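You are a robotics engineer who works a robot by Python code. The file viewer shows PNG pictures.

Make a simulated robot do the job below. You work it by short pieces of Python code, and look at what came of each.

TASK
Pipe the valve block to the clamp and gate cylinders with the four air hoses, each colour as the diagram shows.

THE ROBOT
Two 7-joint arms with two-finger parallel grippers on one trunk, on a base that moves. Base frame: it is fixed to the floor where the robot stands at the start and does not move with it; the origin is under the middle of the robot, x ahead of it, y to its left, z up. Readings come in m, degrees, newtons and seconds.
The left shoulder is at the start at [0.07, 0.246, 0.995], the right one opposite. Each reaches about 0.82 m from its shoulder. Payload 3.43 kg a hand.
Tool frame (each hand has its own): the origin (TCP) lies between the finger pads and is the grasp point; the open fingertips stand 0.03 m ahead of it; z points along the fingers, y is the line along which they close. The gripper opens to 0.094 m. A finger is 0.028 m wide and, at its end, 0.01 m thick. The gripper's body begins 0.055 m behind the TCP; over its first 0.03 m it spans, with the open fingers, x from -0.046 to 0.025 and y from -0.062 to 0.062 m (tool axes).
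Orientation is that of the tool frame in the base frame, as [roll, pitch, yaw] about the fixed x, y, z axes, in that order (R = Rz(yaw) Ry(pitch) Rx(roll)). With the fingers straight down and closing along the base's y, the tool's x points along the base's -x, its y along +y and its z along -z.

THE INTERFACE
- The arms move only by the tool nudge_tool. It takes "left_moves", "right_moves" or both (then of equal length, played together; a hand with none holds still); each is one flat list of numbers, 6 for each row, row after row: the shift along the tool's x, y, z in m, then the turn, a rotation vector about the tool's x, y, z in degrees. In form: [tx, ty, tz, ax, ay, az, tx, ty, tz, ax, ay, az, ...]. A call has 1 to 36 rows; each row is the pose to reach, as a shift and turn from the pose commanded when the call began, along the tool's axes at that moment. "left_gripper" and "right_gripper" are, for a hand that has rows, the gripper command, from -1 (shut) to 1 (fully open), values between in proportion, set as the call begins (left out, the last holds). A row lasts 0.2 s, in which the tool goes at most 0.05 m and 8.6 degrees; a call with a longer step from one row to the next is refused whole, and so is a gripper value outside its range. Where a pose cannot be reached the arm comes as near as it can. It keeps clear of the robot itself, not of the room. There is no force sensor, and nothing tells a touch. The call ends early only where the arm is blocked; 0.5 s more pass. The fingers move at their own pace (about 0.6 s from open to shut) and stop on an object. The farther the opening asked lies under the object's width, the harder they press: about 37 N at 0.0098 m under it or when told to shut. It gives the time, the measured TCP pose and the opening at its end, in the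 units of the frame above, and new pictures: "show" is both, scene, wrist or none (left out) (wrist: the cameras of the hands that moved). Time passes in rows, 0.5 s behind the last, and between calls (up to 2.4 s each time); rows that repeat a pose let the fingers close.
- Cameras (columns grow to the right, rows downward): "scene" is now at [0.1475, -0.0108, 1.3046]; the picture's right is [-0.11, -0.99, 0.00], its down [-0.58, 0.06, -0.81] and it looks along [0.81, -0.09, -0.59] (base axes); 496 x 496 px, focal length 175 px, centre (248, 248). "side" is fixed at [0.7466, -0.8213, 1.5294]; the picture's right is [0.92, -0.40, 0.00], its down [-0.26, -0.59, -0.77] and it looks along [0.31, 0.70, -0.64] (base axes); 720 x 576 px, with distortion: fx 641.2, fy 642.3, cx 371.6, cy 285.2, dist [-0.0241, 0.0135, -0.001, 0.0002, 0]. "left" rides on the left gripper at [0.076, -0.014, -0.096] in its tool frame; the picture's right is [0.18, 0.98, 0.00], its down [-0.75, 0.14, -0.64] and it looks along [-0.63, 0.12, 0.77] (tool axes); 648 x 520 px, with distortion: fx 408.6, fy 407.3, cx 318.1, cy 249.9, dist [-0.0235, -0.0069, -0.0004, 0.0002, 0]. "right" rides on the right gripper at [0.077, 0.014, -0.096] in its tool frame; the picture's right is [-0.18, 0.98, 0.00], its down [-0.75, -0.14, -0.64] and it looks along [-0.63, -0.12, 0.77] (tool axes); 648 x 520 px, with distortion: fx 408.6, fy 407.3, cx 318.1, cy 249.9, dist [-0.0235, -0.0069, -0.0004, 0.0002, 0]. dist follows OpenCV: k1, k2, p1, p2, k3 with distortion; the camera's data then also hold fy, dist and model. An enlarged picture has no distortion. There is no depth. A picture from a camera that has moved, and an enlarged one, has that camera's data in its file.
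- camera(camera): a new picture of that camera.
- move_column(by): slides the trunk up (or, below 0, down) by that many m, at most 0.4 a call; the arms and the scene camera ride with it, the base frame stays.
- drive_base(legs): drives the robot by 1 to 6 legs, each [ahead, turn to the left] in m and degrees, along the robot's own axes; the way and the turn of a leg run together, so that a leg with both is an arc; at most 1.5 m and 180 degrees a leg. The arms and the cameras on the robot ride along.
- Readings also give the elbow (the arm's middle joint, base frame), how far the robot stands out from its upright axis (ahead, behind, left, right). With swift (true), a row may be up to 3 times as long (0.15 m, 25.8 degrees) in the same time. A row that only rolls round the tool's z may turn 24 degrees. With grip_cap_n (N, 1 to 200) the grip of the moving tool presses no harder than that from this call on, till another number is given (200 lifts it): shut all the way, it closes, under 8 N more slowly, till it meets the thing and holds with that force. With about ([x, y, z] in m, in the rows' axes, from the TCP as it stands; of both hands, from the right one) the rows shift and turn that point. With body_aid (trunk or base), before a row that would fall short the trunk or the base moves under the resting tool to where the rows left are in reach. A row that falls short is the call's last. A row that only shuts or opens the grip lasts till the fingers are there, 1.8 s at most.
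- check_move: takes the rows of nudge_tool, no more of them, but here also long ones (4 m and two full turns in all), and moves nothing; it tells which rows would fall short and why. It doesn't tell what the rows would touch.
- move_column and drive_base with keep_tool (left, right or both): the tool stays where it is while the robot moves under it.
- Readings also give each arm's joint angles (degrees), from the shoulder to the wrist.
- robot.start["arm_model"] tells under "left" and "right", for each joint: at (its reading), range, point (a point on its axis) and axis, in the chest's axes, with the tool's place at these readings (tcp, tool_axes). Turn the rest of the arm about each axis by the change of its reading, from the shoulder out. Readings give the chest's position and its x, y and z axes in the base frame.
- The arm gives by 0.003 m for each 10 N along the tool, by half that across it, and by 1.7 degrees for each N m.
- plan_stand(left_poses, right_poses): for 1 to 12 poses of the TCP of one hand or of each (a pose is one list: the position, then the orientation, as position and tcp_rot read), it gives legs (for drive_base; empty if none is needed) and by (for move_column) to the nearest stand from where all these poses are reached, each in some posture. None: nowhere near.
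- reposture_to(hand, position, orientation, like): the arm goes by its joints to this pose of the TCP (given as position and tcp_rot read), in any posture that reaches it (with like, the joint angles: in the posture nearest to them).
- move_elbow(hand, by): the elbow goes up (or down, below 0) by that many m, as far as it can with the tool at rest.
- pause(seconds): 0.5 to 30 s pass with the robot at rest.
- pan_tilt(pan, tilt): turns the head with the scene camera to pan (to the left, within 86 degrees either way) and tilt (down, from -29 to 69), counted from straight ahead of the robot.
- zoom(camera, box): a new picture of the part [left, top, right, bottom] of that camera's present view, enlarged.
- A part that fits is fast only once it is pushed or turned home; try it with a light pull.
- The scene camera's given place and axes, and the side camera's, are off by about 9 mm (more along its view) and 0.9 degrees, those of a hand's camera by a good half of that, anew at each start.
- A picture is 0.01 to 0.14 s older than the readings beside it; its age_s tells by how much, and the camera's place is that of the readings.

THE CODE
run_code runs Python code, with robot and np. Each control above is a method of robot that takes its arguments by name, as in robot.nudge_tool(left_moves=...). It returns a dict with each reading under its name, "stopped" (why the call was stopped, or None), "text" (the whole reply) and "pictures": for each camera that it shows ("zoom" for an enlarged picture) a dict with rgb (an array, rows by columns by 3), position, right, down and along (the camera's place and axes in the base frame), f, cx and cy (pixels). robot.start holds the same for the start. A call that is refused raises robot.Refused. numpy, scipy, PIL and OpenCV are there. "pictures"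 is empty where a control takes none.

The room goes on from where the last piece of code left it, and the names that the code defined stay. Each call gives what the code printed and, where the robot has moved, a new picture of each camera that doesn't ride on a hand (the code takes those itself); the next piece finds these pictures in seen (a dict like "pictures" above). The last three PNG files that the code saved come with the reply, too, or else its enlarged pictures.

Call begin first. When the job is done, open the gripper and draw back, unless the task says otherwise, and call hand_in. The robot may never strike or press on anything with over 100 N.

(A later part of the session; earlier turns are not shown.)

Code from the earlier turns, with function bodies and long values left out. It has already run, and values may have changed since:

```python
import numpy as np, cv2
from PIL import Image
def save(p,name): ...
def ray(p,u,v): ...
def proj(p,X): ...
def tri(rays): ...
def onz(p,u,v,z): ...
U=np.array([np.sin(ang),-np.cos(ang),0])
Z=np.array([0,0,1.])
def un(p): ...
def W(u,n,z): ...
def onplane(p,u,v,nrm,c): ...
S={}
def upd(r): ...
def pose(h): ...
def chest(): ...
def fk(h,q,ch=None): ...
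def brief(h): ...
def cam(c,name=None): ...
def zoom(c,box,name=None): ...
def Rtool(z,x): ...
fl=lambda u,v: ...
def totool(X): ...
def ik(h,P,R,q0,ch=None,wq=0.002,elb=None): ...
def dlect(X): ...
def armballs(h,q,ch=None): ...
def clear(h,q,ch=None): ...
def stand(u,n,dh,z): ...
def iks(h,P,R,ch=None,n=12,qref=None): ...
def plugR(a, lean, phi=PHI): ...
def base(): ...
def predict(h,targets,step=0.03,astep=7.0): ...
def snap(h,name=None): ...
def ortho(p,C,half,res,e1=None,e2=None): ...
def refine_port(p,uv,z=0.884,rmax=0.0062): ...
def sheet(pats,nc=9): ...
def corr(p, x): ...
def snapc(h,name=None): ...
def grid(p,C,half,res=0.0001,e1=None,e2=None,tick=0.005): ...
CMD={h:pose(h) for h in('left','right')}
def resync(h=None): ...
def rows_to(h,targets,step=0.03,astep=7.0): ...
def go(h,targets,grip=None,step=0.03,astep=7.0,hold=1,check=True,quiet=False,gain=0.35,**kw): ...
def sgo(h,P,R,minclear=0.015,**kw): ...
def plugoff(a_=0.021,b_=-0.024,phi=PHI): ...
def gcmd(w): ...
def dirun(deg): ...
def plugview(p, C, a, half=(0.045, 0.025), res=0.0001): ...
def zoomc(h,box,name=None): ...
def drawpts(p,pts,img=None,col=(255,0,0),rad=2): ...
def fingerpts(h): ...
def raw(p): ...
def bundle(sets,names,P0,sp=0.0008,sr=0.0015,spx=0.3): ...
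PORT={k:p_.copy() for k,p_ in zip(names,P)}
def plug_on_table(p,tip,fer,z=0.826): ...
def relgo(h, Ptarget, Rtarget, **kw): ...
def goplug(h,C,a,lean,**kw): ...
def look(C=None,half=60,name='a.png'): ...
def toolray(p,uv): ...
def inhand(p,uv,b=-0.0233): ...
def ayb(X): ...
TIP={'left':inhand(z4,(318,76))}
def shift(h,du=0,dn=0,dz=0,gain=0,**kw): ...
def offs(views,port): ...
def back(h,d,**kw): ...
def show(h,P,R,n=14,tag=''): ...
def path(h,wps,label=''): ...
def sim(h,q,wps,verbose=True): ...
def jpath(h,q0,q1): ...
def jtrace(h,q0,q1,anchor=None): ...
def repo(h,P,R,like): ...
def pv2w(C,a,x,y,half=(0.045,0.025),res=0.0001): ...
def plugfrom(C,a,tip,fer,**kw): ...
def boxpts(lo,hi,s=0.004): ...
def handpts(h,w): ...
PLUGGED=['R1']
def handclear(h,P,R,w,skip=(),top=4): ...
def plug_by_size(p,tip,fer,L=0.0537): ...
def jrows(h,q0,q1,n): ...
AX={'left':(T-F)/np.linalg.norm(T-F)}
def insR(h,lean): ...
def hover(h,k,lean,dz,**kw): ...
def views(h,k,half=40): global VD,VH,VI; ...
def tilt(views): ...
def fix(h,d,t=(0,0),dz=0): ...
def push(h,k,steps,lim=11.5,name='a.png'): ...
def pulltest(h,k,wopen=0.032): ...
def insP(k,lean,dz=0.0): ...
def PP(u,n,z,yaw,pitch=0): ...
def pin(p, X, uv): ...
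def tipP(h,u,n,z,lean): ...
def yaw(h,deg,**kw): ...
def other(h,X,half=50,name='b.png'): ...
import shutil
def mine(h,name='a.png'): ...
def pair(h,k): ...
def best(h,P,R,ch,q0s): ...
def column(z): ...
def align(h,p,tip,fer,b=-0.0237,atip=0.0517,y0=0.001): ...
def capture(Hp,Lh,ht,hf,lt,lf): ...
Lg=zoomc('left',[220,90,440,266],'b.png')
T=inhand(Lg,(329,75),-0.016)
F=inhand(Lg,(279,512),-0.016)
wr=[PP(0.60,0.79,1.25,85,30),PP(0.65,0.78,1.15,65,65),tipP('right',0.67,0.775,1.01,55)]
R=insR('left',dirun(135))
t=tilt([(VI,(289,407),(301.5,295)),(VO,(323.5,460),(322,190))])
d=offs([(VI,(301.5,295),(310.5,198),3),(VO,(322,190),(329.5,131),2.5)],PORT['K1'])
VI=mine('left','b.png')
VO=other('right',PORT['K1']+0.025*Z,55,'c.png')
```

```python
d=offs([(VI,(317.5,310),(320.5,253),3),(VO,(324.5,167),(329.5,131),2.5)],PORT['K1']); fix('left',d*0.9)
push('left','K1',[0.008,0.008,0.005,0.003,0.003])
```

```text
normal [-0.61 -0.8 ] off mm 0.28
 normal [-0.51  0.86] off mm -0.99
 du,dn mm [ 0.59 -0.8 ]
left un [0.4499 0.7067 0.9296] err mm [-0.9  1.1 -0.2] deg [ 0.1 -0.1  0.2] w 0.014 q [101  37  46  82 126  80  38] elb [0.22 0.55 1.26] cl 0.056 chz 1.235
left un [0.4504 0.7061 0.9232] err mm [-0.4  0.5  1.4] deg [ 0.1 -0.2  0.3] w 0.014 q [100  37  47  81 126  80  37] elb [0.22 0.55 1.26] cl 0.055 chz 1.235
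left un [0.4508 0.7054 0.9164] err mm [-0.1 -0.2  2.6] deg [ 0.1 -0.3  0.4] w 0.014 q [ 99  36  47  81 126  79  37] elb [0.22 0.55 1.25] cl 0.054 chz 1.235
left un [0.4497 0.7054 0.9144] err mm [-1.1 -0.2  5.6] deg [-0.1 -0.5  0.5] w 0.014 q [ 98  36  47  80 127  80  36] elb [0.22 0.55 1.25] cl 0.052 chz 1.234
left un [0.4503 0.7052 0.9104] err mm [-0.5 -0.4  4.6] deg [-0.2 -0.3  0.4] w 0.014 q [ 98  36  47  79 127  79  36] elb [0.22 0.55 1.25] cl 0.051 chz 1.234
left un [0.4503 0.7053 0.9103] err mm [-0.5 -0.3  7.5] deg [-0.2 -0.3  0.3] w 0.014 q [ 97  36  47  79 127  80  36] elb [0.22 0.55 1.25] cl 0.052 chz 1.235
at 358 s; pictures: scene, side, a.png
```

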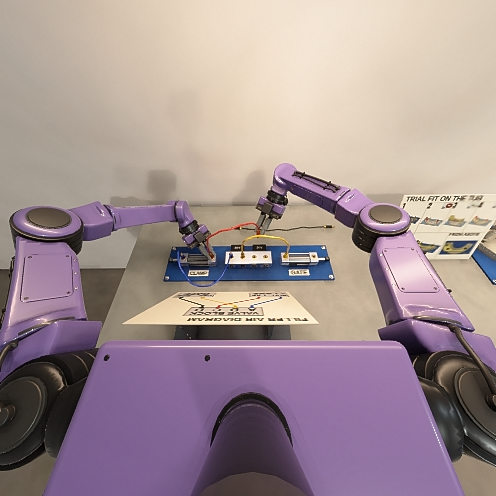

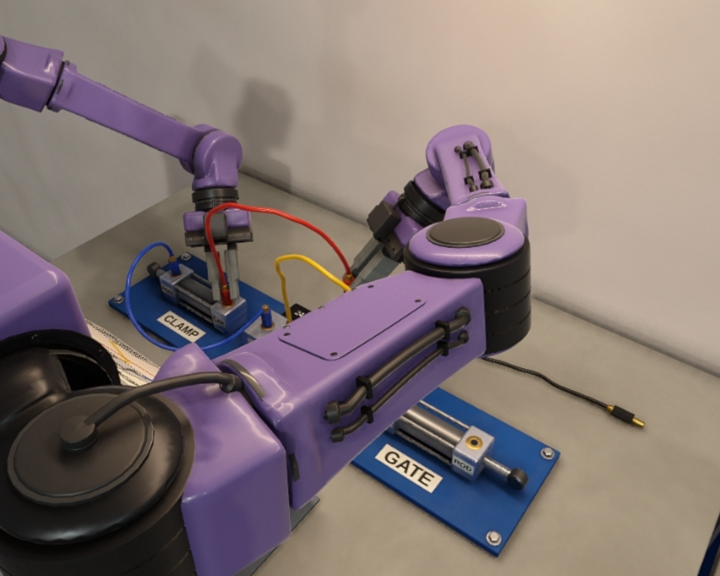

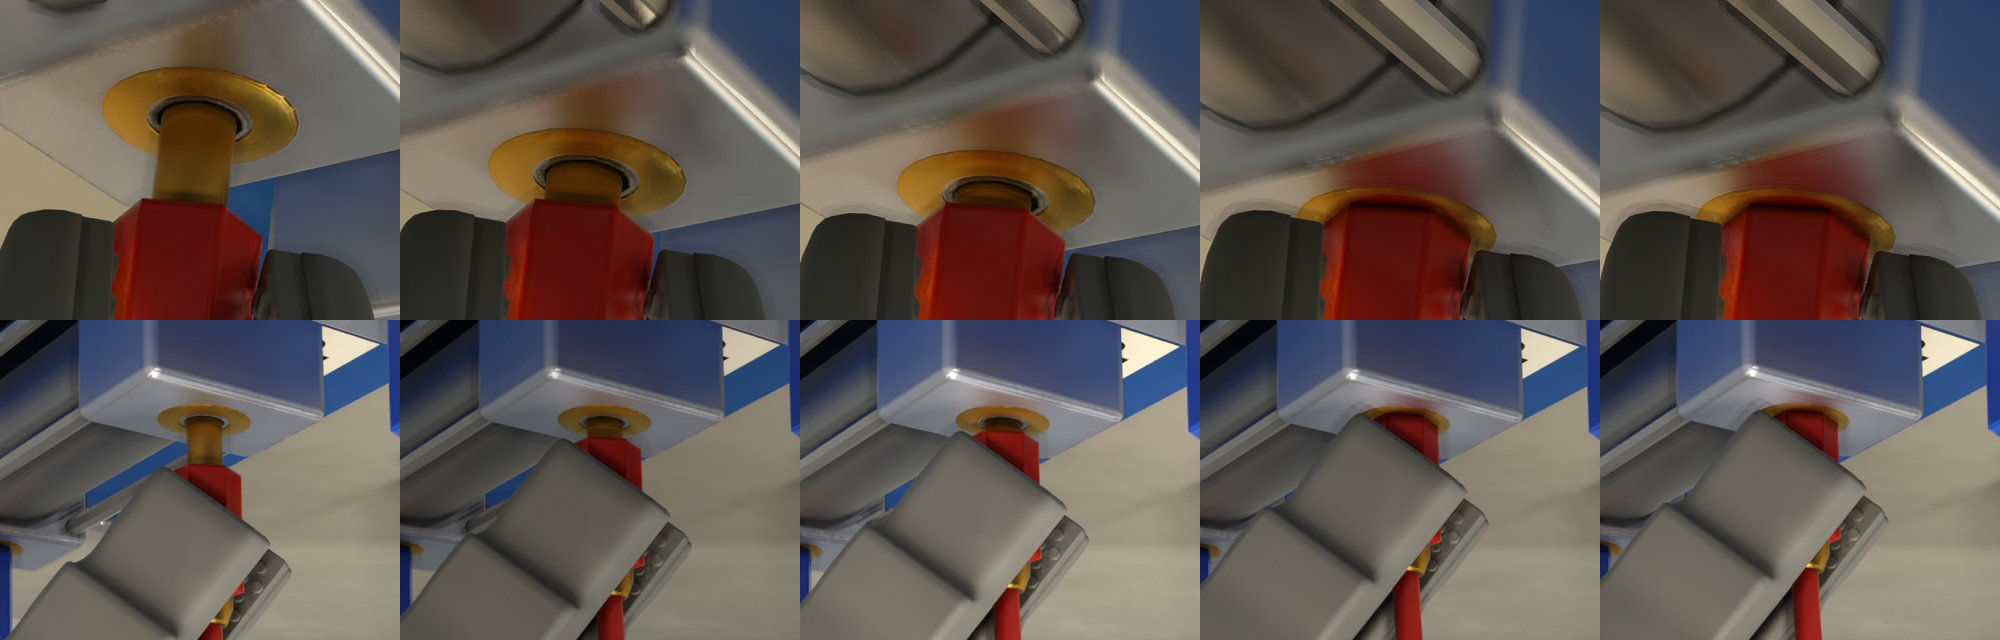

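```python
pulltest('left','K1',0.03); PLUGGED.append('K1'); shutil.move('a.png','pt.png')
back('left',0.05,step=0.015)
shift('left',0.0,0.04,0.02,gain=0.3)
sgo('left',*tipP('left',0.50,0.795,0.935,145),grip=1,gain=0.3,step=0.02)
sgo('right',*tipP('right',0.650,0.74,0.893,55),gain=0.3,step=0.012)
hover('right','C',dirun(55),0.008,gain=0,step=0.008)
VI=mine('right','b.png'); VO=other('left',PORT['C']+0.025*Z,55,'c.png')
```

```text
left un [0.4505 0.7051 0.9104] err mm [-0.3 -0.5  0.1] deg [ 0.  -0.   0.4] w 0.014 q [ 98  36  47  80 126  79  37] elb [0.22 0.55 1.25] cl 0.051 chz 1.234
left un [0.4506 0.7049 0.9105] err mm [-0.2 -0.7 -2.6] deg [0.2 0.2 0.2] w 0.014 q [ 98  36  47  81 126  78  37] elb [0.22 0.55 1.25] cl 0.051 chz 1.234
left un [0.4505 0.7049 0.9105] err mm [-0.4 -0.7 -0.4] deg [ 0.2 -0.1  0.3] w 0.014 q [ 98  36  47  81 126  78  37] elb [0.22 0.55 1.25] cl 0.051 chz 1.234
left un [0.4488 0.7042 0.9112] err mm [-2.  -1.4  0.3] deg [ 0.2 -0.1  0.3] w 0.0301 q [ 98  36  47  81 126  79  37] elb [0.22 0.55 1.25] cl 0.052 chz 1.235
left un [0.4263 0.7263 0.9493] err mm [-1.8 -1.2 -0.4] deg [ 0.2 -0.1  0.3] w 0.0301 q [102  37  46  77 125  87  32] elb [0.22 0.55 1.27] cl 0.058 chz 1.235
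left un [0.4276 0.7667 0.9712] err mm [ 0.2 -0.4  1.7] deg [ 0.1 -0.1  0.1] w 0.0301 q [100  31  48  64 125  96  26] elb [0.25 0.56 1.26] cl 0.055 chz 1.235
left un [0.4892 0.8046 0.9859] err mm [ 2.2  0.3 -1.2] deg [-0.1 -0.  -0.3] w 0.0939 q [ 98  23  52  56 130  94  38] elb [0.28 0.58 1.25] cl 0.051 chz 1.235
right un [0.6631 0.7589 0.9435] err mm [-0.3 -0.1 -0.8] deg [ 0.1 -0.   0.1] w 0.0141 q [  83   14   74   53  -14 -102  -84] elb [0.91 0.59 1.19] cl 0.079 chz 1.235
right un [0.6534 0.7149 0.9357] err mm [ 0.9 -1.5  1.5] deg [ 0.1 -0.   0.1] w 0.0141 q [ 84  20  74  68 -20 -93 -82] elb [0.94 0.58 1.19] cl 0.086 chz 1.232
[297.5638 182.7773]
at 368 s; pictures: scene, side, pt.png, b.png, c.png
```

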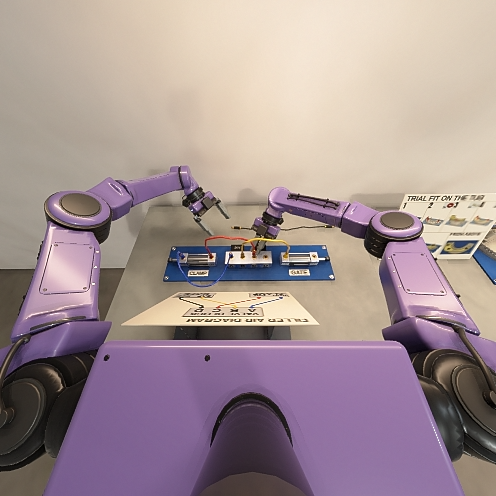

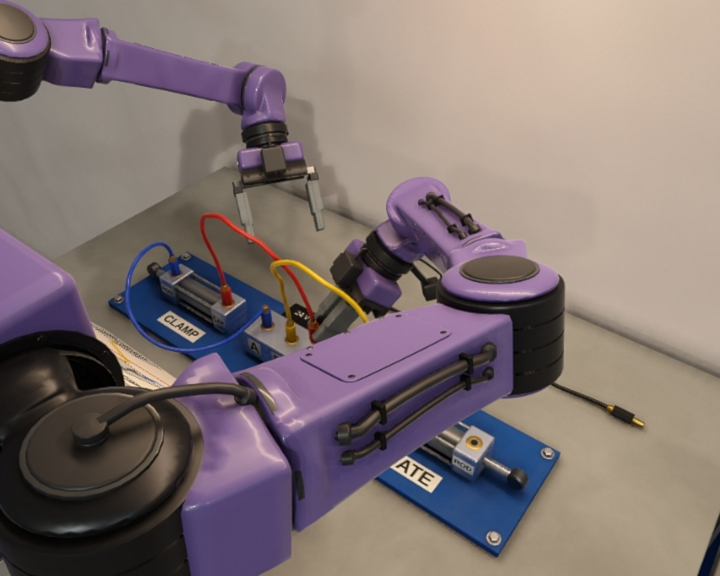

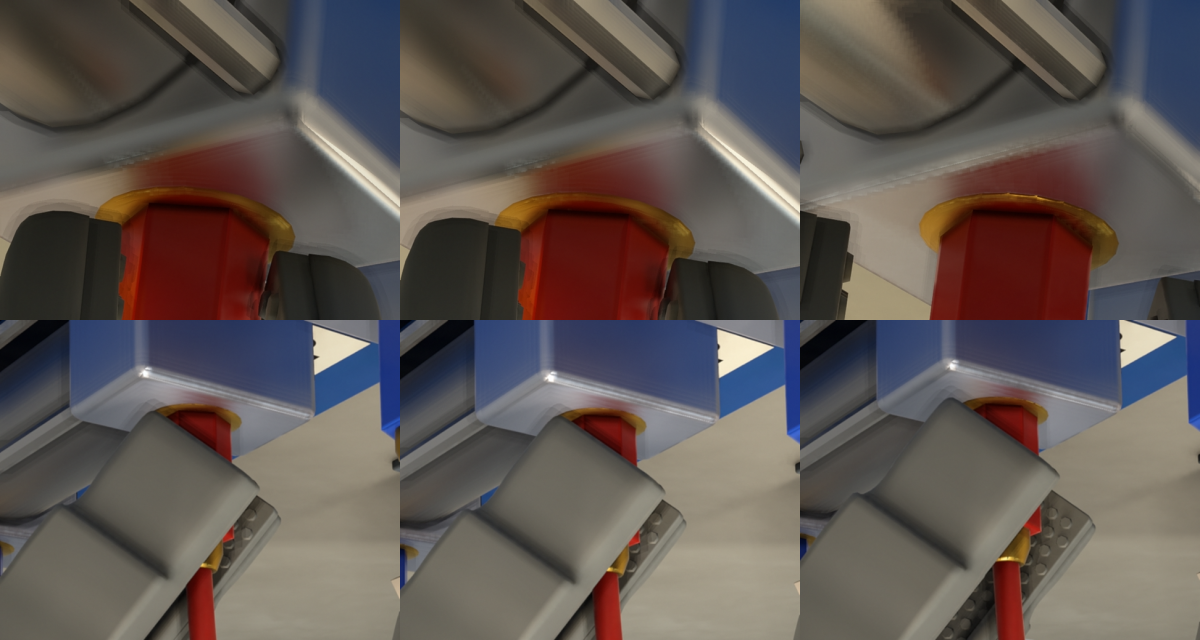

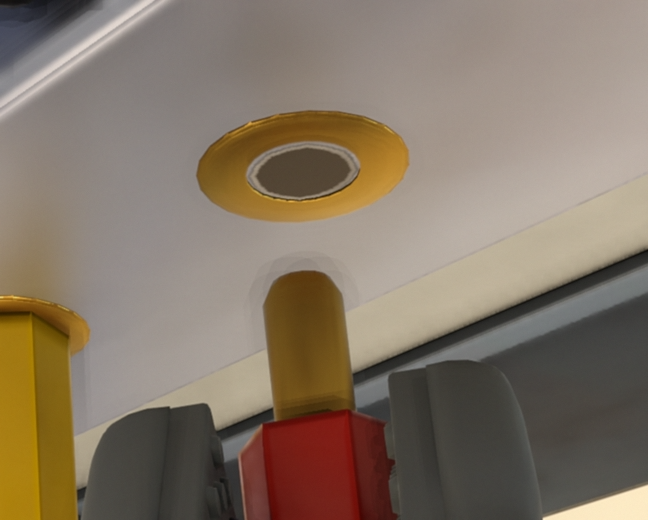

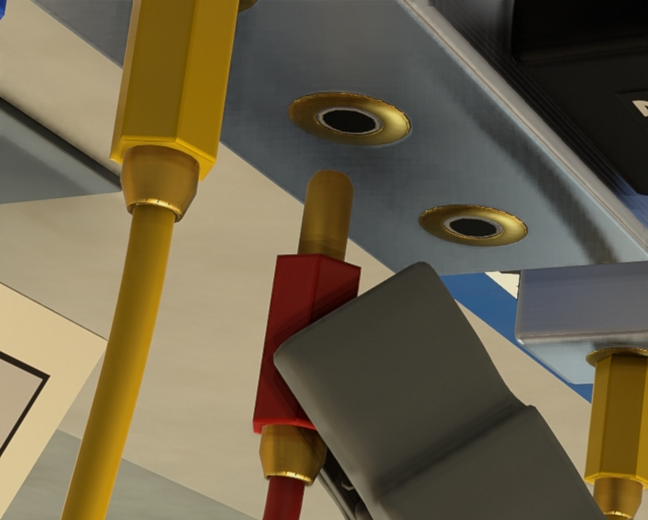

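```python
t=tilt([(VI,(314,414),(304,305)),(VO,(287,480),(329,192))])
d=offs([(VI,(304,305),(303,171),3),(VO,(329,192),(350,122),2.5)],PORT['C'])
fix('right',d,t,-0.006)
VI=mine('right','b.png'); VO=other('left',PORT['C']+0.025*Z,55,'c.png')
```

```text
normal [ 0.768 -0.64  -0.011]
 normal [0.536 0.844 0.015]
 tip direction du,dn per unit down (deg) [-0.  1.]
 normal [-0.77  0.64] off mm -0.94
 normal [-0.53 -0.85] off mm -1.97
 du,dn mm [2.08 1.02]
right un [0.6547 0.7179 0.9284] err mm [ 0.2 -0.4  0.6] deg [ 0.1 -0.1  0.1] w 0.0141 q [ 83  20  73  66 -19 -94 -82] elb [0.94 0.58 1.19] cl 0.084 chz 1.234
[297.3699 183.3348]
at 369 s; pictures: scene, side, b.png, c.png
```

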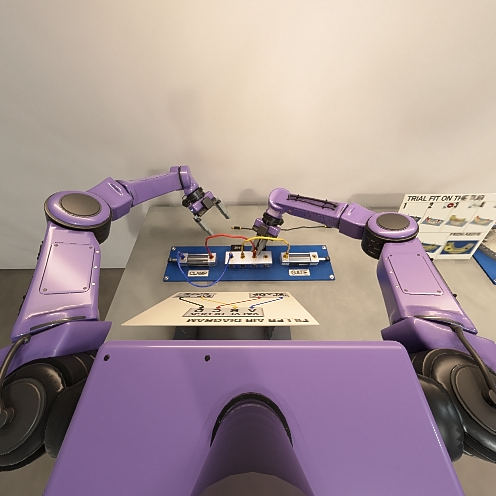

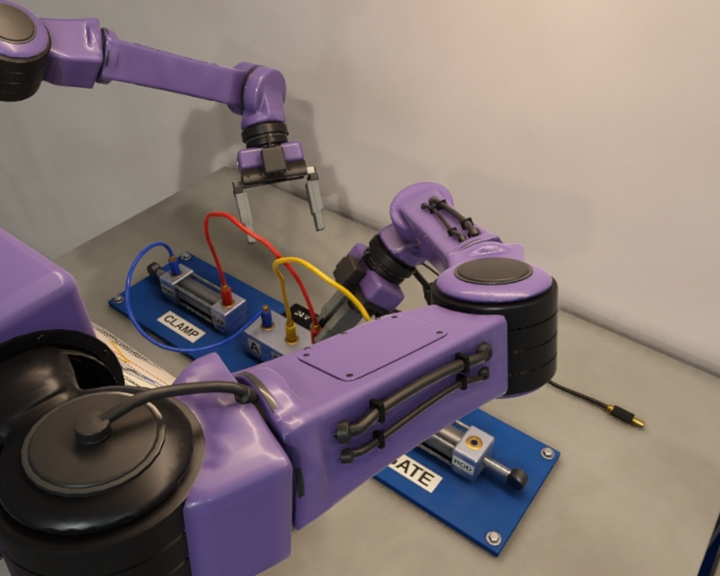

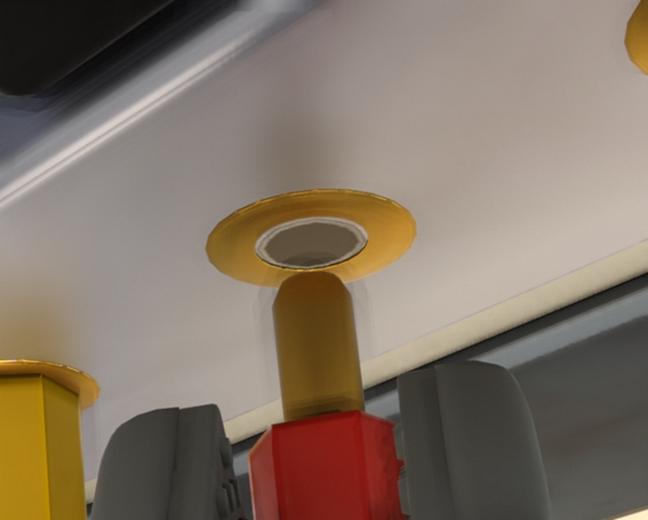

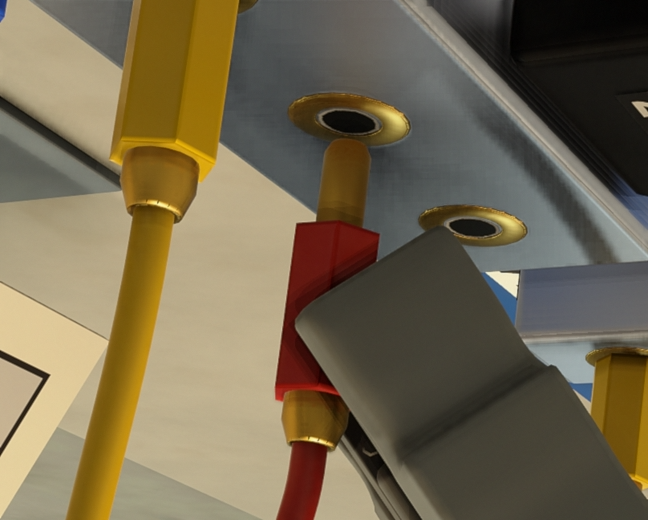

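```python
d=offs([(VI,(314,305),(311,243),3),(VO,(346,160),(350,122),2.5)],PORT['C']); fix('right',d*0.8)
push('right','C',[0.008,0.008,0.005,0.003,0.003])
```

```text
normal [-0.77  0.64] off mm -0.28
 normal [-0.52 -0.85] off mm 0.15
 du,dn mm [ 0.15 -0.26]
right un [0.6546 0.7178 0.9285] err mm [-0.  -0.3  0.7] deg [ 0.2 -0.1  0.1] w 0.0141 q [ 83  20  73  66 -19 -94 -82] elb [0.94 0.58 1.19] cl 0.084 chz 1.234
right un [0.6541 0.7177 0.9195] err mm [-0.6 -0.4 -0.3] deg [ 0.2 -0.1  0.1] w 0.0141 q [ 82  19  73  65 -19 -94 -83] elb [0.94 0.58 1.18] cl 0.083 chz 1.234
right un [0.6541 0.7171 0.9141] err mm [-0.6 -1.   2.3] deg [-0.1  0.   0.1] w 0.0141 q [ 81  18  73  64 -19 -94 -84] elb [0.93 0.58 1.18] cl 0.081 chz 1.234
right un [0.6542 0.7182 0.9122] err mm [-0.4  0.1  5.4] deg [-0.2  0.1  0.1] w 0.0141 q [ 81  18  73  63 -19 -94 -84] elb [0.93 0.58 1.18] cl 0.081 chz 1.234
right un [0.6538 0.7173 0.9077] err mm [-0.8 -0.9  3.9] deg [-0.2  0.1  0.1] w 0.0141 q [ 80  18  73  63 -19 -94 -84] elb [0.93 0.58 1.18] cl 0.080 chz 1.234
right un [0.6538 0.7173 0.9073] err mm [-0.8 -0.9  6.5] deg [-0.2  0.1  0.1] w 0.0141 q [ 80  18  73  62 -19 -94 -85] elb [0.93 0.58 1.18] cl 0.080 chz 1.234
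at 373 s; pictures: scene, side, a.png
```

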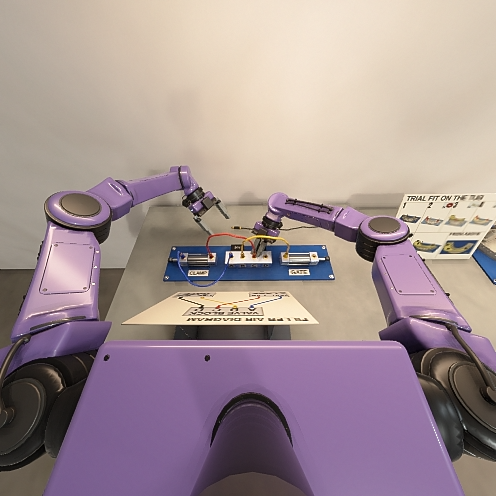

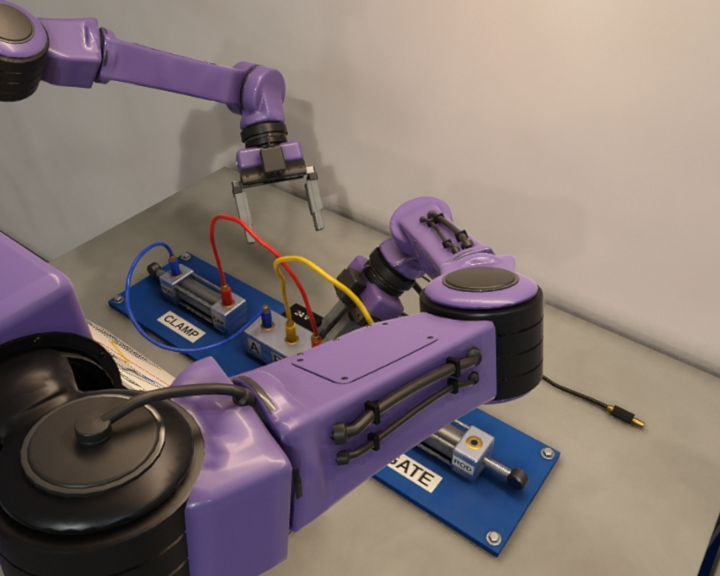

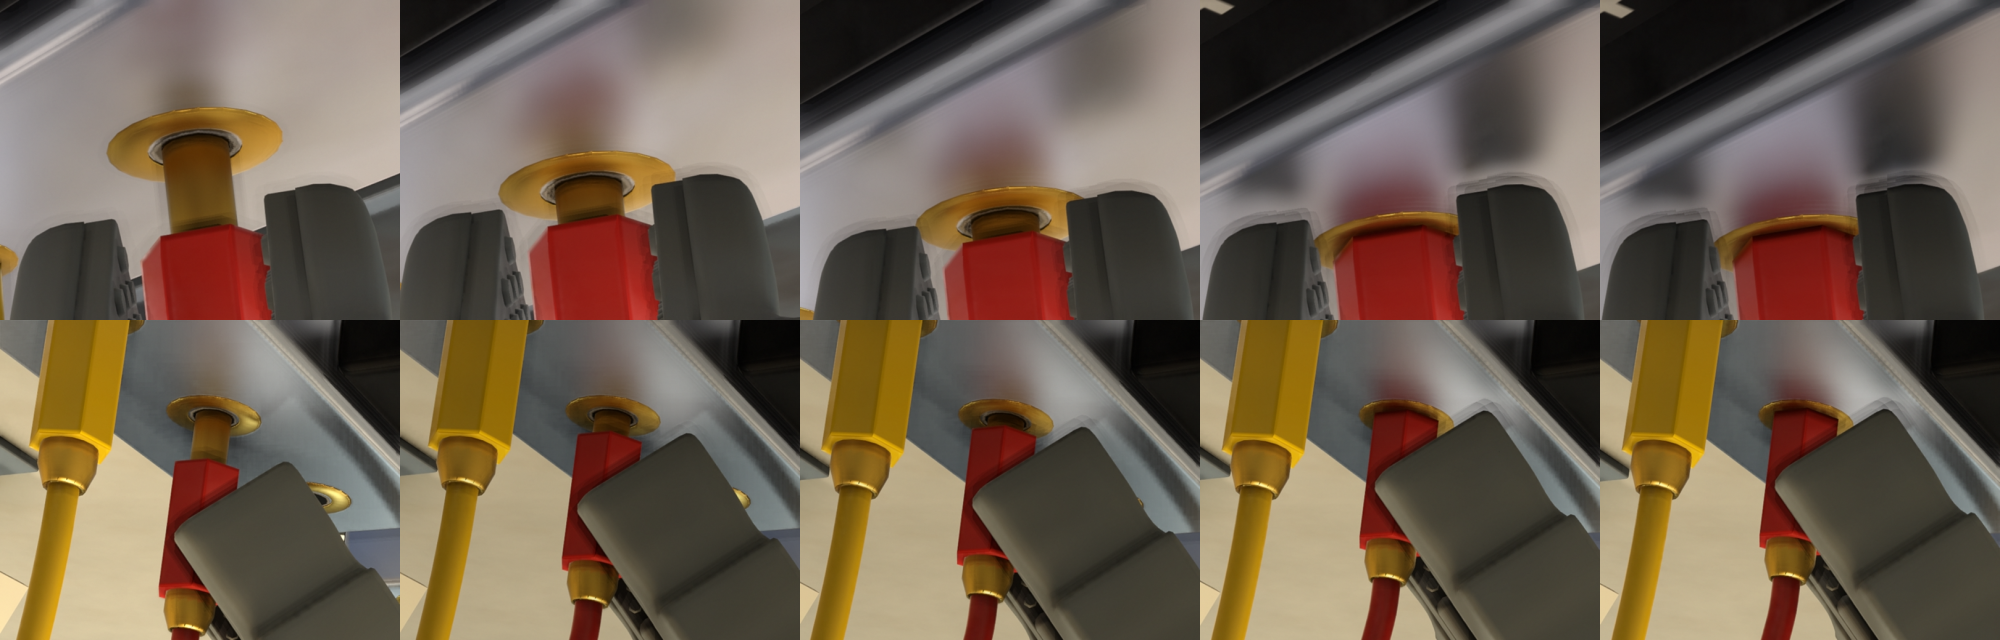

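```python
pulltest('right','C',0.028); PLUGGED.append('C')
pc,Rc=CMD['right']; sgo('right',pc+0.04*dirun(55)+0.012*Z,Rc,gain=0.2,step=0.012)
pc,Rc=CMD['right']; sgo('right',pc+W(0.04,0.02,0.04),Rc,gain=0.2,step=0.02)
Lv=snapc('left','b.png'); Hv=look(W(0.60,0.74,0.94),55,'c.png')
```

```text
right un [0.6536 0.7171 0.9074] err mm [-1.  -1.   0.1] deg [-0.1 -0.1  0.1] w 0.0141 q [ 81  18  72  63 -19 -93 -84] elb [0.93 0.58 1.18] cl 0.080 chz 1.233
right un [0.6535 0.7171 0.9075] err mm [-1.2 -1.  -2.6] deg [-0.1 -0.4  0.2] w 0.0141 q [ 81  18  72  63 -19 -93 -84] elb [0.93 0.59 1.18] cl 0.080 chz 1.232
right un [0.6536 0.7171 0.9075] err mm [-1.  -1.  -0.4] deg [-0.  -0.1  0.1] w 0.0141 q [ 81  18  72  63 -19 -93 -84] elb [0.93 0.58 1.18] cl 0.079 chz 1.232
right un [0.6552 0.7182 0.9088] err mm [0.5 0.1 0.9] deg [-0.1 -0.2 -0.3] w 0.0282 q [ 81  18  72  63 -19 -93 -84] elb [0.93 0.58 1.18] cl 0.080 chz 1.232
right un [0.6766 0.7505 0.9197] err mm [-1.  -0.4 -0.2] deg [-0.1 -0.2 -0.3] w 0.0282 q [  81   16   73   54  -14 -101  -86] elb [0.92 0.58 1.18] cl 0.077 chz 1.232
right un [0.7174 0.772  0.9589] err mm [ 0.   1.2 -1. ] deg [-0.1 -0.1 -0.3] w 0.0282 q [  85   19   73   52   -9 -109  -84] elb [0.94 0.58 1.2 ] cl 0.085 chz 1.232
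at 379 s; pictures: scene, side, a.png, b.png, c.png
```

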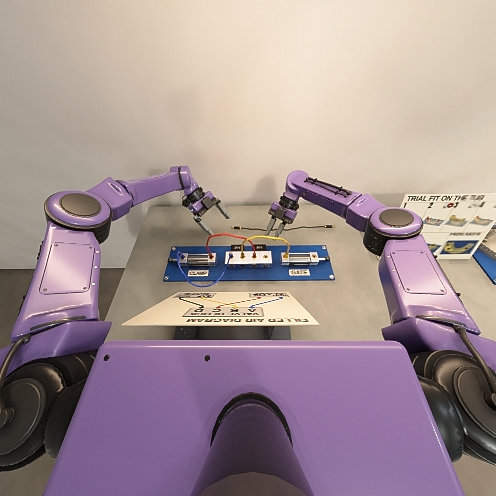

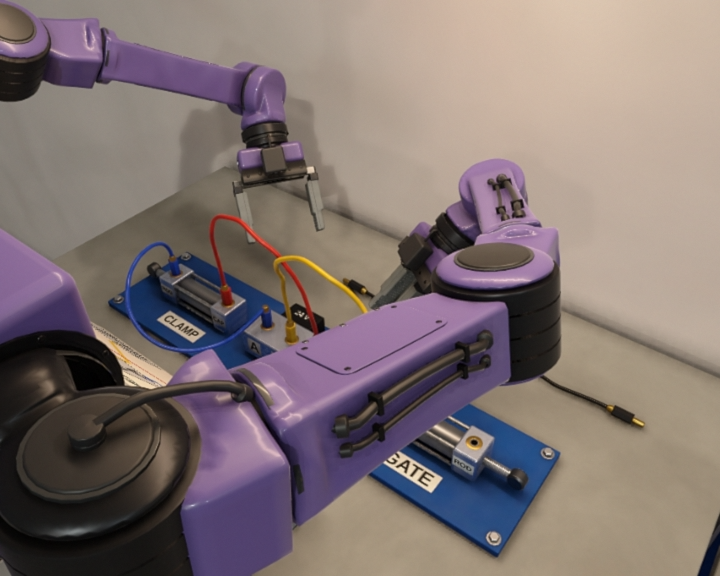

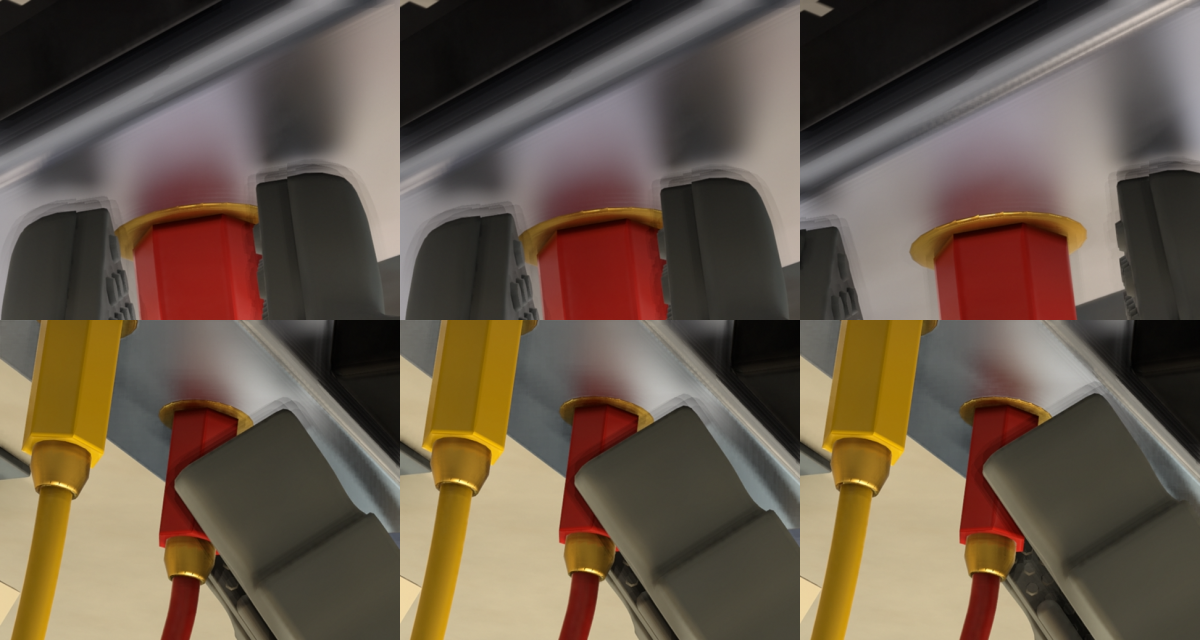

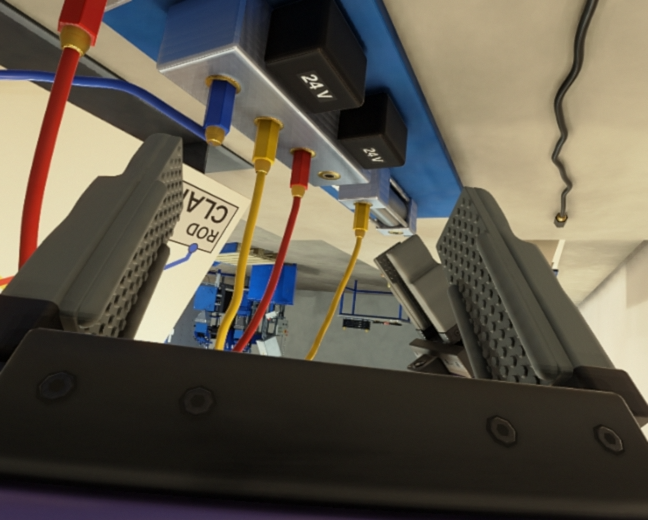

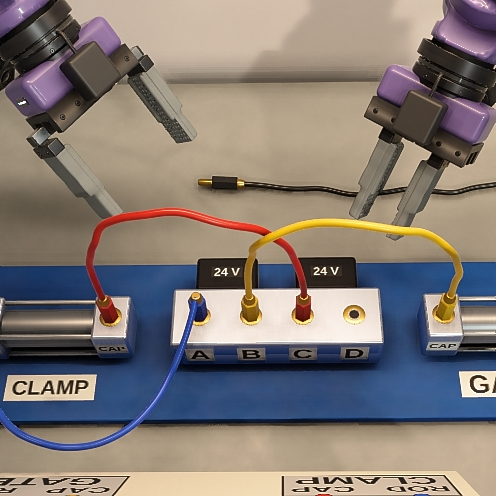

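```python
sgo('left',*tipP('left',0.42,0.82,1.12,150),grip=gcmd(0.07),gain=0.3)
sgo('left',*tipP('left',0.27,0.70,1.13,160),gain=0.3)
sgo('right',*tipP('right',0.88,0.78,1.05,35),gain=0.3)
sgo('right',W(0.97,0.78,1.14),plugR(W(0.7,0.1,-0.7),W(0.7,0.1,0.7)),gain=0.3)
column(1.16)
Ck=W(1.015,0.894,0.827); Rp=plugR(dirun(3),Z); Pp=Ck-Rp@plugoff()
sgo('right',W(0.99,0.84,1.0),Rp,grip=gcmd(0.036),gain=0.3)
sgo('right',Pp+0.055*Z,Rp,gain=0.3,step=0.02)
K1_=snapc('right','b.png'); Image.fromarray(plugview(K1_,Ck,U)).save('a.png')
```

```text
left un [0.404  0.8279 1.1726] err mm [-2.2 -0.2  0.5] deg [ 0.  -0.  -0.2] w 0.0697 q [116  27  47  47 123 122  29] elb [0.26 0.55 1.33] cl 0.070 chz 1.232
left un [0.2558 0.7072 1.1818] err mm [ 0.8  1.6 -0.3] deg [ 0.2  0.  -0.1] w 0.0697 q [142  64  34  82 111 116  39] elb [0.12 0.41 1.34] cl 0.085 chz 1.238
right un [0.9008 0.7911 1.0989] err mm [ 1.7 -2.2 -2.4] deg [ 0.2  0.2 -0.1] w 0.0282 q [ 102   45   71   60    2 -121  -70] elb [1.05 0.52 1.26] cl 0.108 chz 1.230
right un [0.9691 0.7782 1.1406] err mm [-0.9 -1.8  0.6] deg [ 0.1 -0.   0.1] w 0.0282 q [ 124   54   59   88  -40 -110  -34] elb [1.09 0.47 1.33] cl 0.109 chz 1.233
base u,n [0.6233 0.2306] dh -0.4 chest [0.622  0.233  1.1601] travel [-0.738, 0.102] None
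cl [np.float64(0.034), np.float64(0.077)]
right un [0.9885 0.8408 1.0008] err mm [-1.5  0.8  0.8] deg [-0.1  0.2  0. ] w 0.036 q [ 114   28   44   75  -62 -114  -16] elb [0.98 0.55 1.25] cl 0.070 chz 1.159
right un [0.995  0.8931 0.9053] err mm [ 1.   0.2 -0.7] deg [-0.2  0.2  0.1] w 0.036 q [  95   16   45   46  -69 -102  -28] elb [0.93 0.59 1.16] cl 0.052 chz 1.159
at 393 s; pictures: scene, side, b.png, a.png
```

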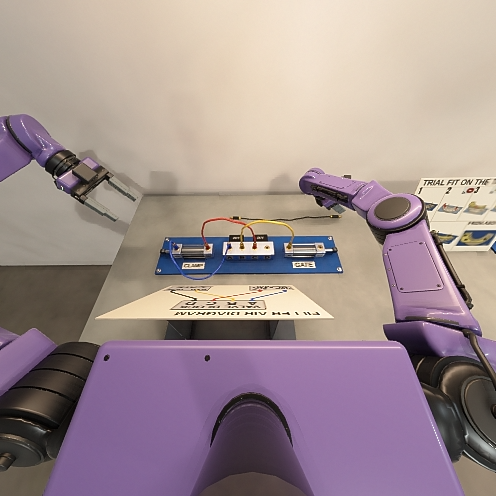

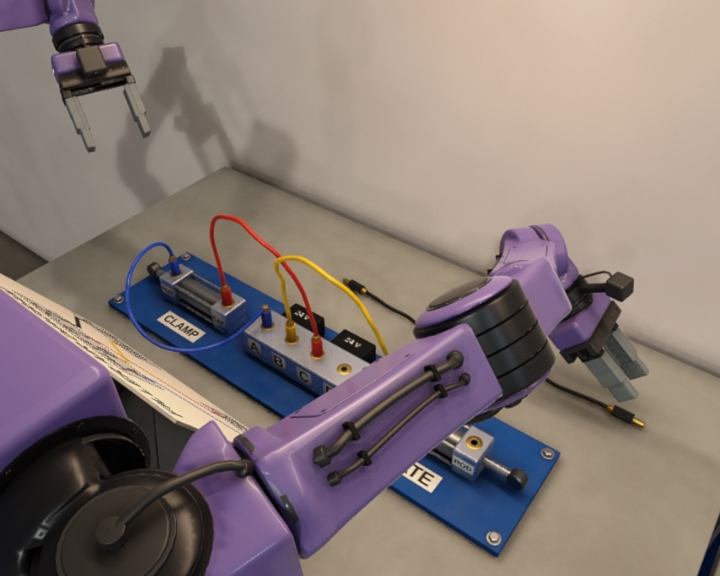

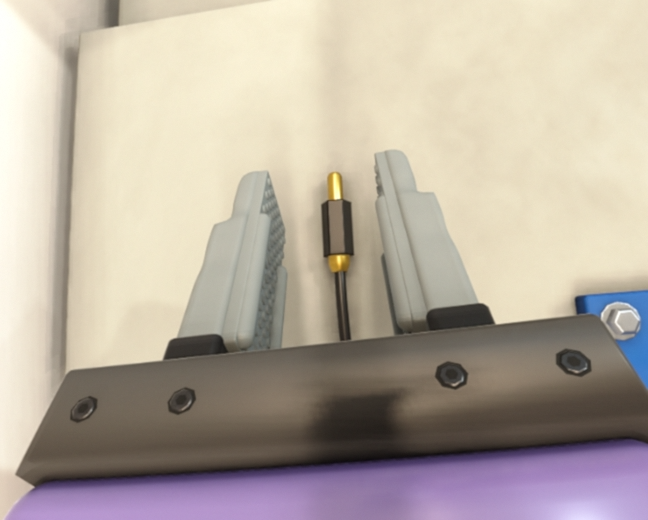

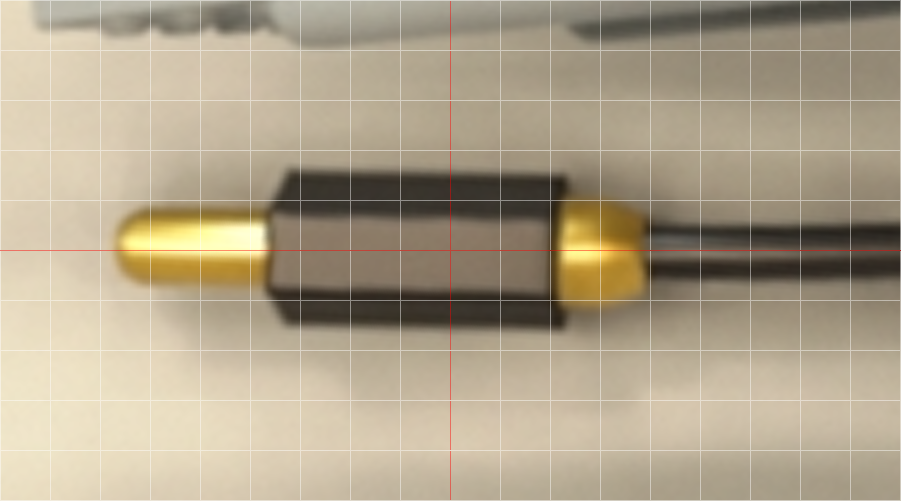

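```python
Ck2,ak2=plugfrom(Ck,U,(115,246),(647,254))
Rp=plugR(dirun(2),Z); Pp=Ck2-Rp@(plugoff(0.0218,-0.0235)+np.array([0,0.0012,0]))
relgo('right',Pp+0.010*Z,Rp,step=0.015,gain=0.15)
k2=zoomc('right',[210,90,450,282],'a.png'); print(un(CMD['right'][0]))
```

```text
plug [1.0173 0.8941 0.827 ] dir -0.9 len 0.0532
right un [0.9948 0.8934 0.8601] err mm [ 0.  -1.  -0.9] deg [ 0.1 -0.2 -0.1] w 0.036 q [ 86  12  48  35 -74 -99 -30] elb [0.91 0.59 1.12] cl 0.043 chz 1.161
[0.9948 0.8942 0.8609]
at 394 s; pictures: scene, side, a.png
```

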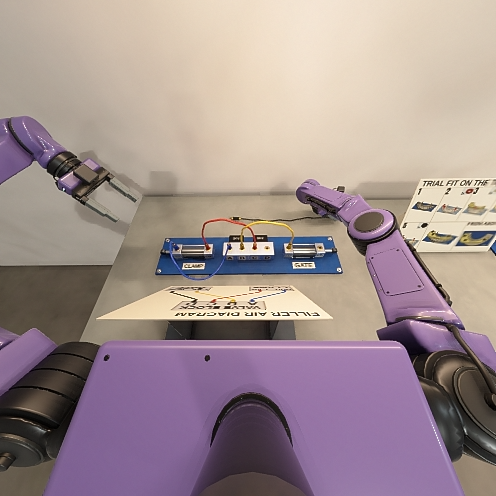

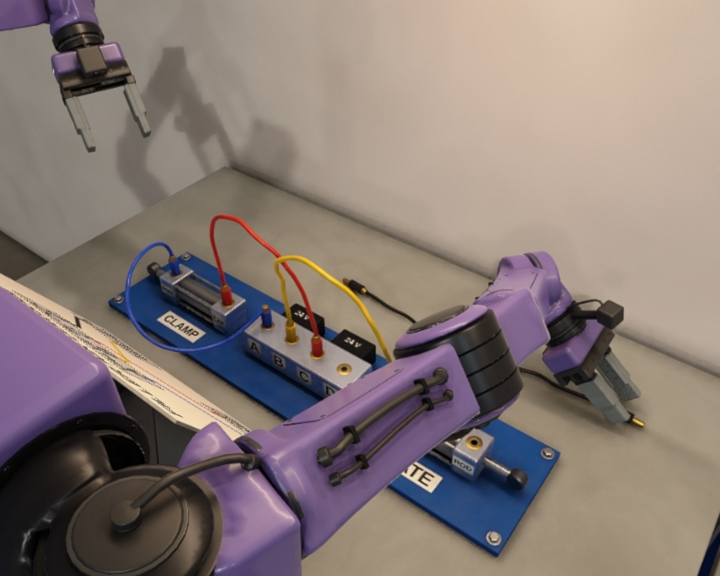

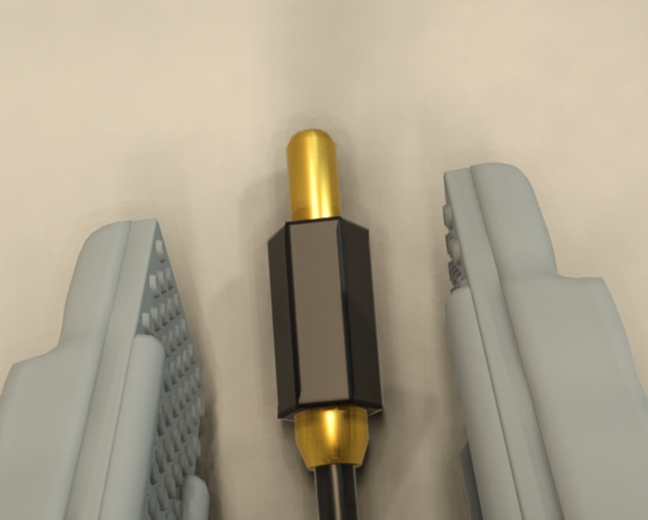

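```python
pc,Rc=CMD['right']; shift('right',0.0004,0.0003,0.8506-pc[2],step=0.006)
shift('right',grip=-1,hold=5)
shift('right',-0.005,-0.003,0.04,step=0.015)
k4=zoomc('right',[210,90,450,282],'b.png')
```

```text
right un [0.9959 0.8942 0.8497] err mm [ 0.7 -0.4 -0.9] deg [ 0.1 -0.  -0. ] w 0.036 q [ 84  11  48  32 -74 -98 -31] elb [0.9  0.59 1.11] cl 0.041 chz 1.161
right un [0.9959 0.8943 0.8496] err mm [ 0.7 -0.2 -1. ] deg [ 0.1 -0.  -0. ] w 0.0147 q [ 83  11  48  32 -74 -98 -31] elb [0.9  0.59 1.11] cl 0.040 chz 1.161
right un [0.9906 0.8904 0.8904] err mm [ 0.4 -1.1 -0.2] deg [ 0.1 -0.  -0. ] w 0.0147 q [  91   15   47   43  -71 -103  -26] elb [0.92 0.59 1.15] cl 0.050 chz 1.161
at 397 s; pictures: scene, side, b.png
```

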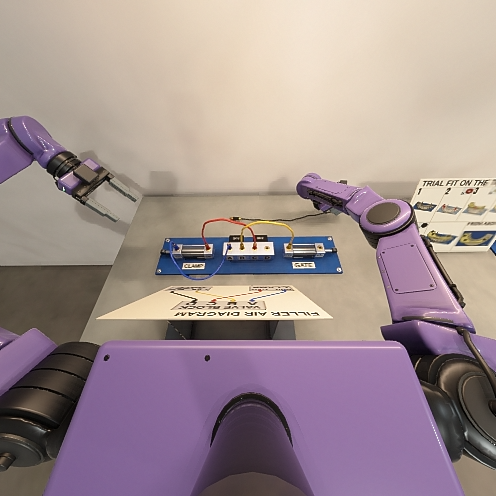

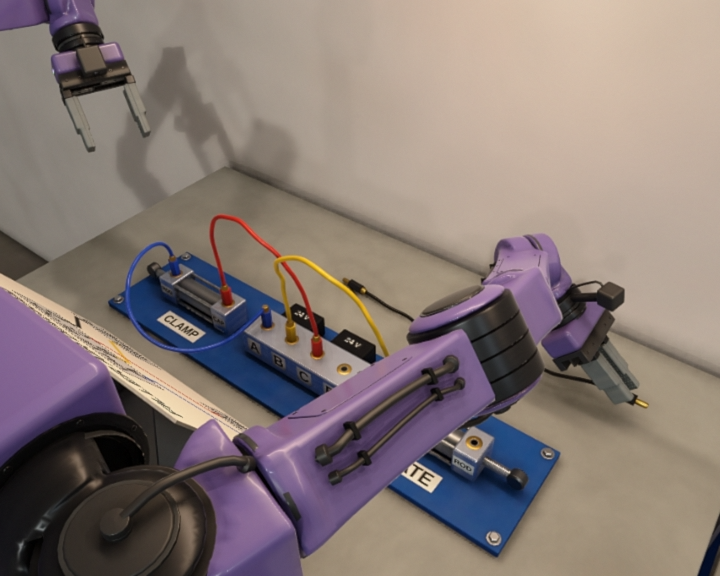

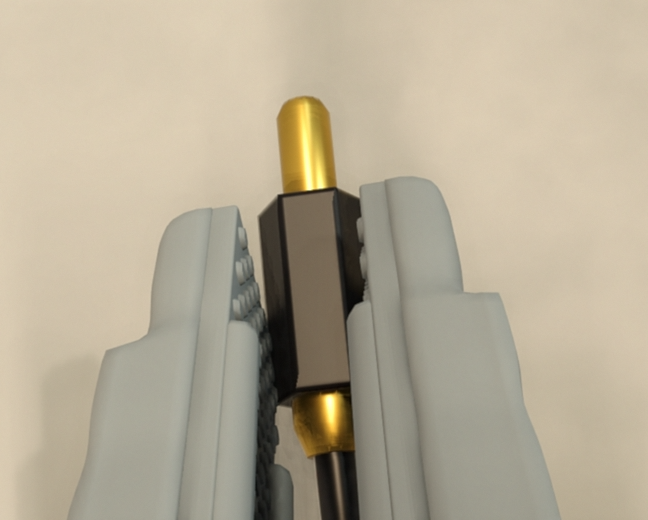

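```python
T=inhand(k4,(303,96)); F=inhand(k4,(333,455)); print(ayb(T),ayb(F))
TIP['right']=T; AX['right']=(T-F)/np.linalg.norm(T-F)
sgo('right',*PP(0.975,0.875,0.96,15),gain=0.3,step=0.02)
column(1.24)
wl=[PP(0.85,0.88,1.15,55),PP(0.71,0.90,1.235,92),PP(0.61,0.92,1.30,108),PP(0.60,0.91,1.37,110),PP(0.595,0.865,1.42,110)]
sim('right',S['right_joint angles'],wl);
for w in wl[:2]: sgo('right',*w,gain=0.3,step=0.025)
for w in wl[2:]: sgo('right',*w,gain=0.3,step=0.008)
Ll=dirun(155); Rl=plugR(-Z,Ll)
sgo('left',W(0.38,0.81,1.16),Rl,gain=0.3,grip=gcmd(0.06))
sgo('left',W(0.62,0.795,0.99)+0.09*Ll-Rl@plugoff(),Rl,gain=0.3,step=0.02)
upd(robot.pause(seconds=15))
Hh=look(W(0.63,0.76,0.95),28,'a.png'); Lh=zoomc('left',[200,110,460,318],'b.png')
```

```text
[ 0.0531  0.0026 -0.0233] [ 0.0001  0.0006 -0.0233]
right un [0.9533 0.8696 0.9832] err mm [-1.4  0.  -0.8] deg [ 0.1 -0.1 -0.4] w 0.0147 q [ 110   25   47   74  -72 -108  -24] elb [0.97 0.56 1.23] cl 0.067 chz 1.157
base u,n [0.6233 0.2306] dh -0.4 chest [0.6224 0.2342 1.241 ] travel [-0.821, 0.019] None
cl [np.float64(0.087), np.float64(0.112)]
  cl 0.113 err 0.0000 [122.  33.  59.  97. -86. -96. -51.] elb [1.   0.53 1.37]
  cl 0.114 err 0.0000 [121.  30.  75.  92. -87. -77. -91.] elb [0.99 0.54 1.37]
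  cl 0.114 err 0.0000 [ 118.   16.   84.   71.  -77.  -73. -116.] elb [0.92 0.56 1.37]
  cl 0.114 err 0.0000 [ 122.   11.   89.   61.  -69.  -79. -122.] elb [0.89 0.55 1.39]
  cl 0.114 err 0.0000 [ 128.   11.   91.   63.  -63.  -86. -118.] elb [0.9  0.53 1.42]
right un [0.8383 0.8611 1.176 ] err mm [ 0.4 -1.7  2. ] deg [-0.  -0.1  0.4] w 0.0147 q [123  33  59  98 -86 -96 -51] elb [1.   0.53 1.37] cl 0.114 chz 1.241
right un [0.7107 0.878  1.2573] err mm [ 0.  -1.  -1.7] deg [-0.1  0.1  0.2] w 0.0147 q [121  30  74  92 -87 -76 -92] elb [0.99 0.53 1.37] cl 0.114 chz 1.240
right un [0.6167 0.8998 1.3247] err mm [ 0.2 -0.2  0.7] deg [-0.   0.   0.2] w 0.0147 q [ 119   16   83   71  -76  -72 -116] elb [0.92 0.55 1.38] cl 0.114 chz 1.240
right un [0.6072 0.889  1.3948] err mm [-0.  -1.2  0.8] deg [-0.   0.1 -0.2] w 0.0147 q [ 123   11   88   61  -68  -79 -122] elb [0.89 0.55 1.4 ] cl 0.114 chz 1.240
right un [0.603  0.8463 1.4445] err mm [0.8 1.  0.5] deg [-0.1 -0.1  0.1] w 0.0147 q [ 128   11   90   63  -63  -86 -119] elb [0.9  0.53 1.42] cl 0.114 chz 1.240
left un [0.3808 0.8106 1.1592] err mm [ 0.8  0.6 -0.8] deg [-0.2 -0.4 -0.1] w 0.0598 q [118  36  46  59 126 111  38] elb [0.23 0.53 1.34] cl 0.080 chz 1.240
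left un [0.5161 0.8422 1.0092] err mm [-0.6 -1.  -1.8] deg [-0.2 -0.3 -0.2] w 0.0598 q [ 96  17  53  46 134  92  47] elb [0.31 0.59 1.25] cl 0.053 chz 1.240
at 434 s; pictures: scene, side, a.png, b.png
```

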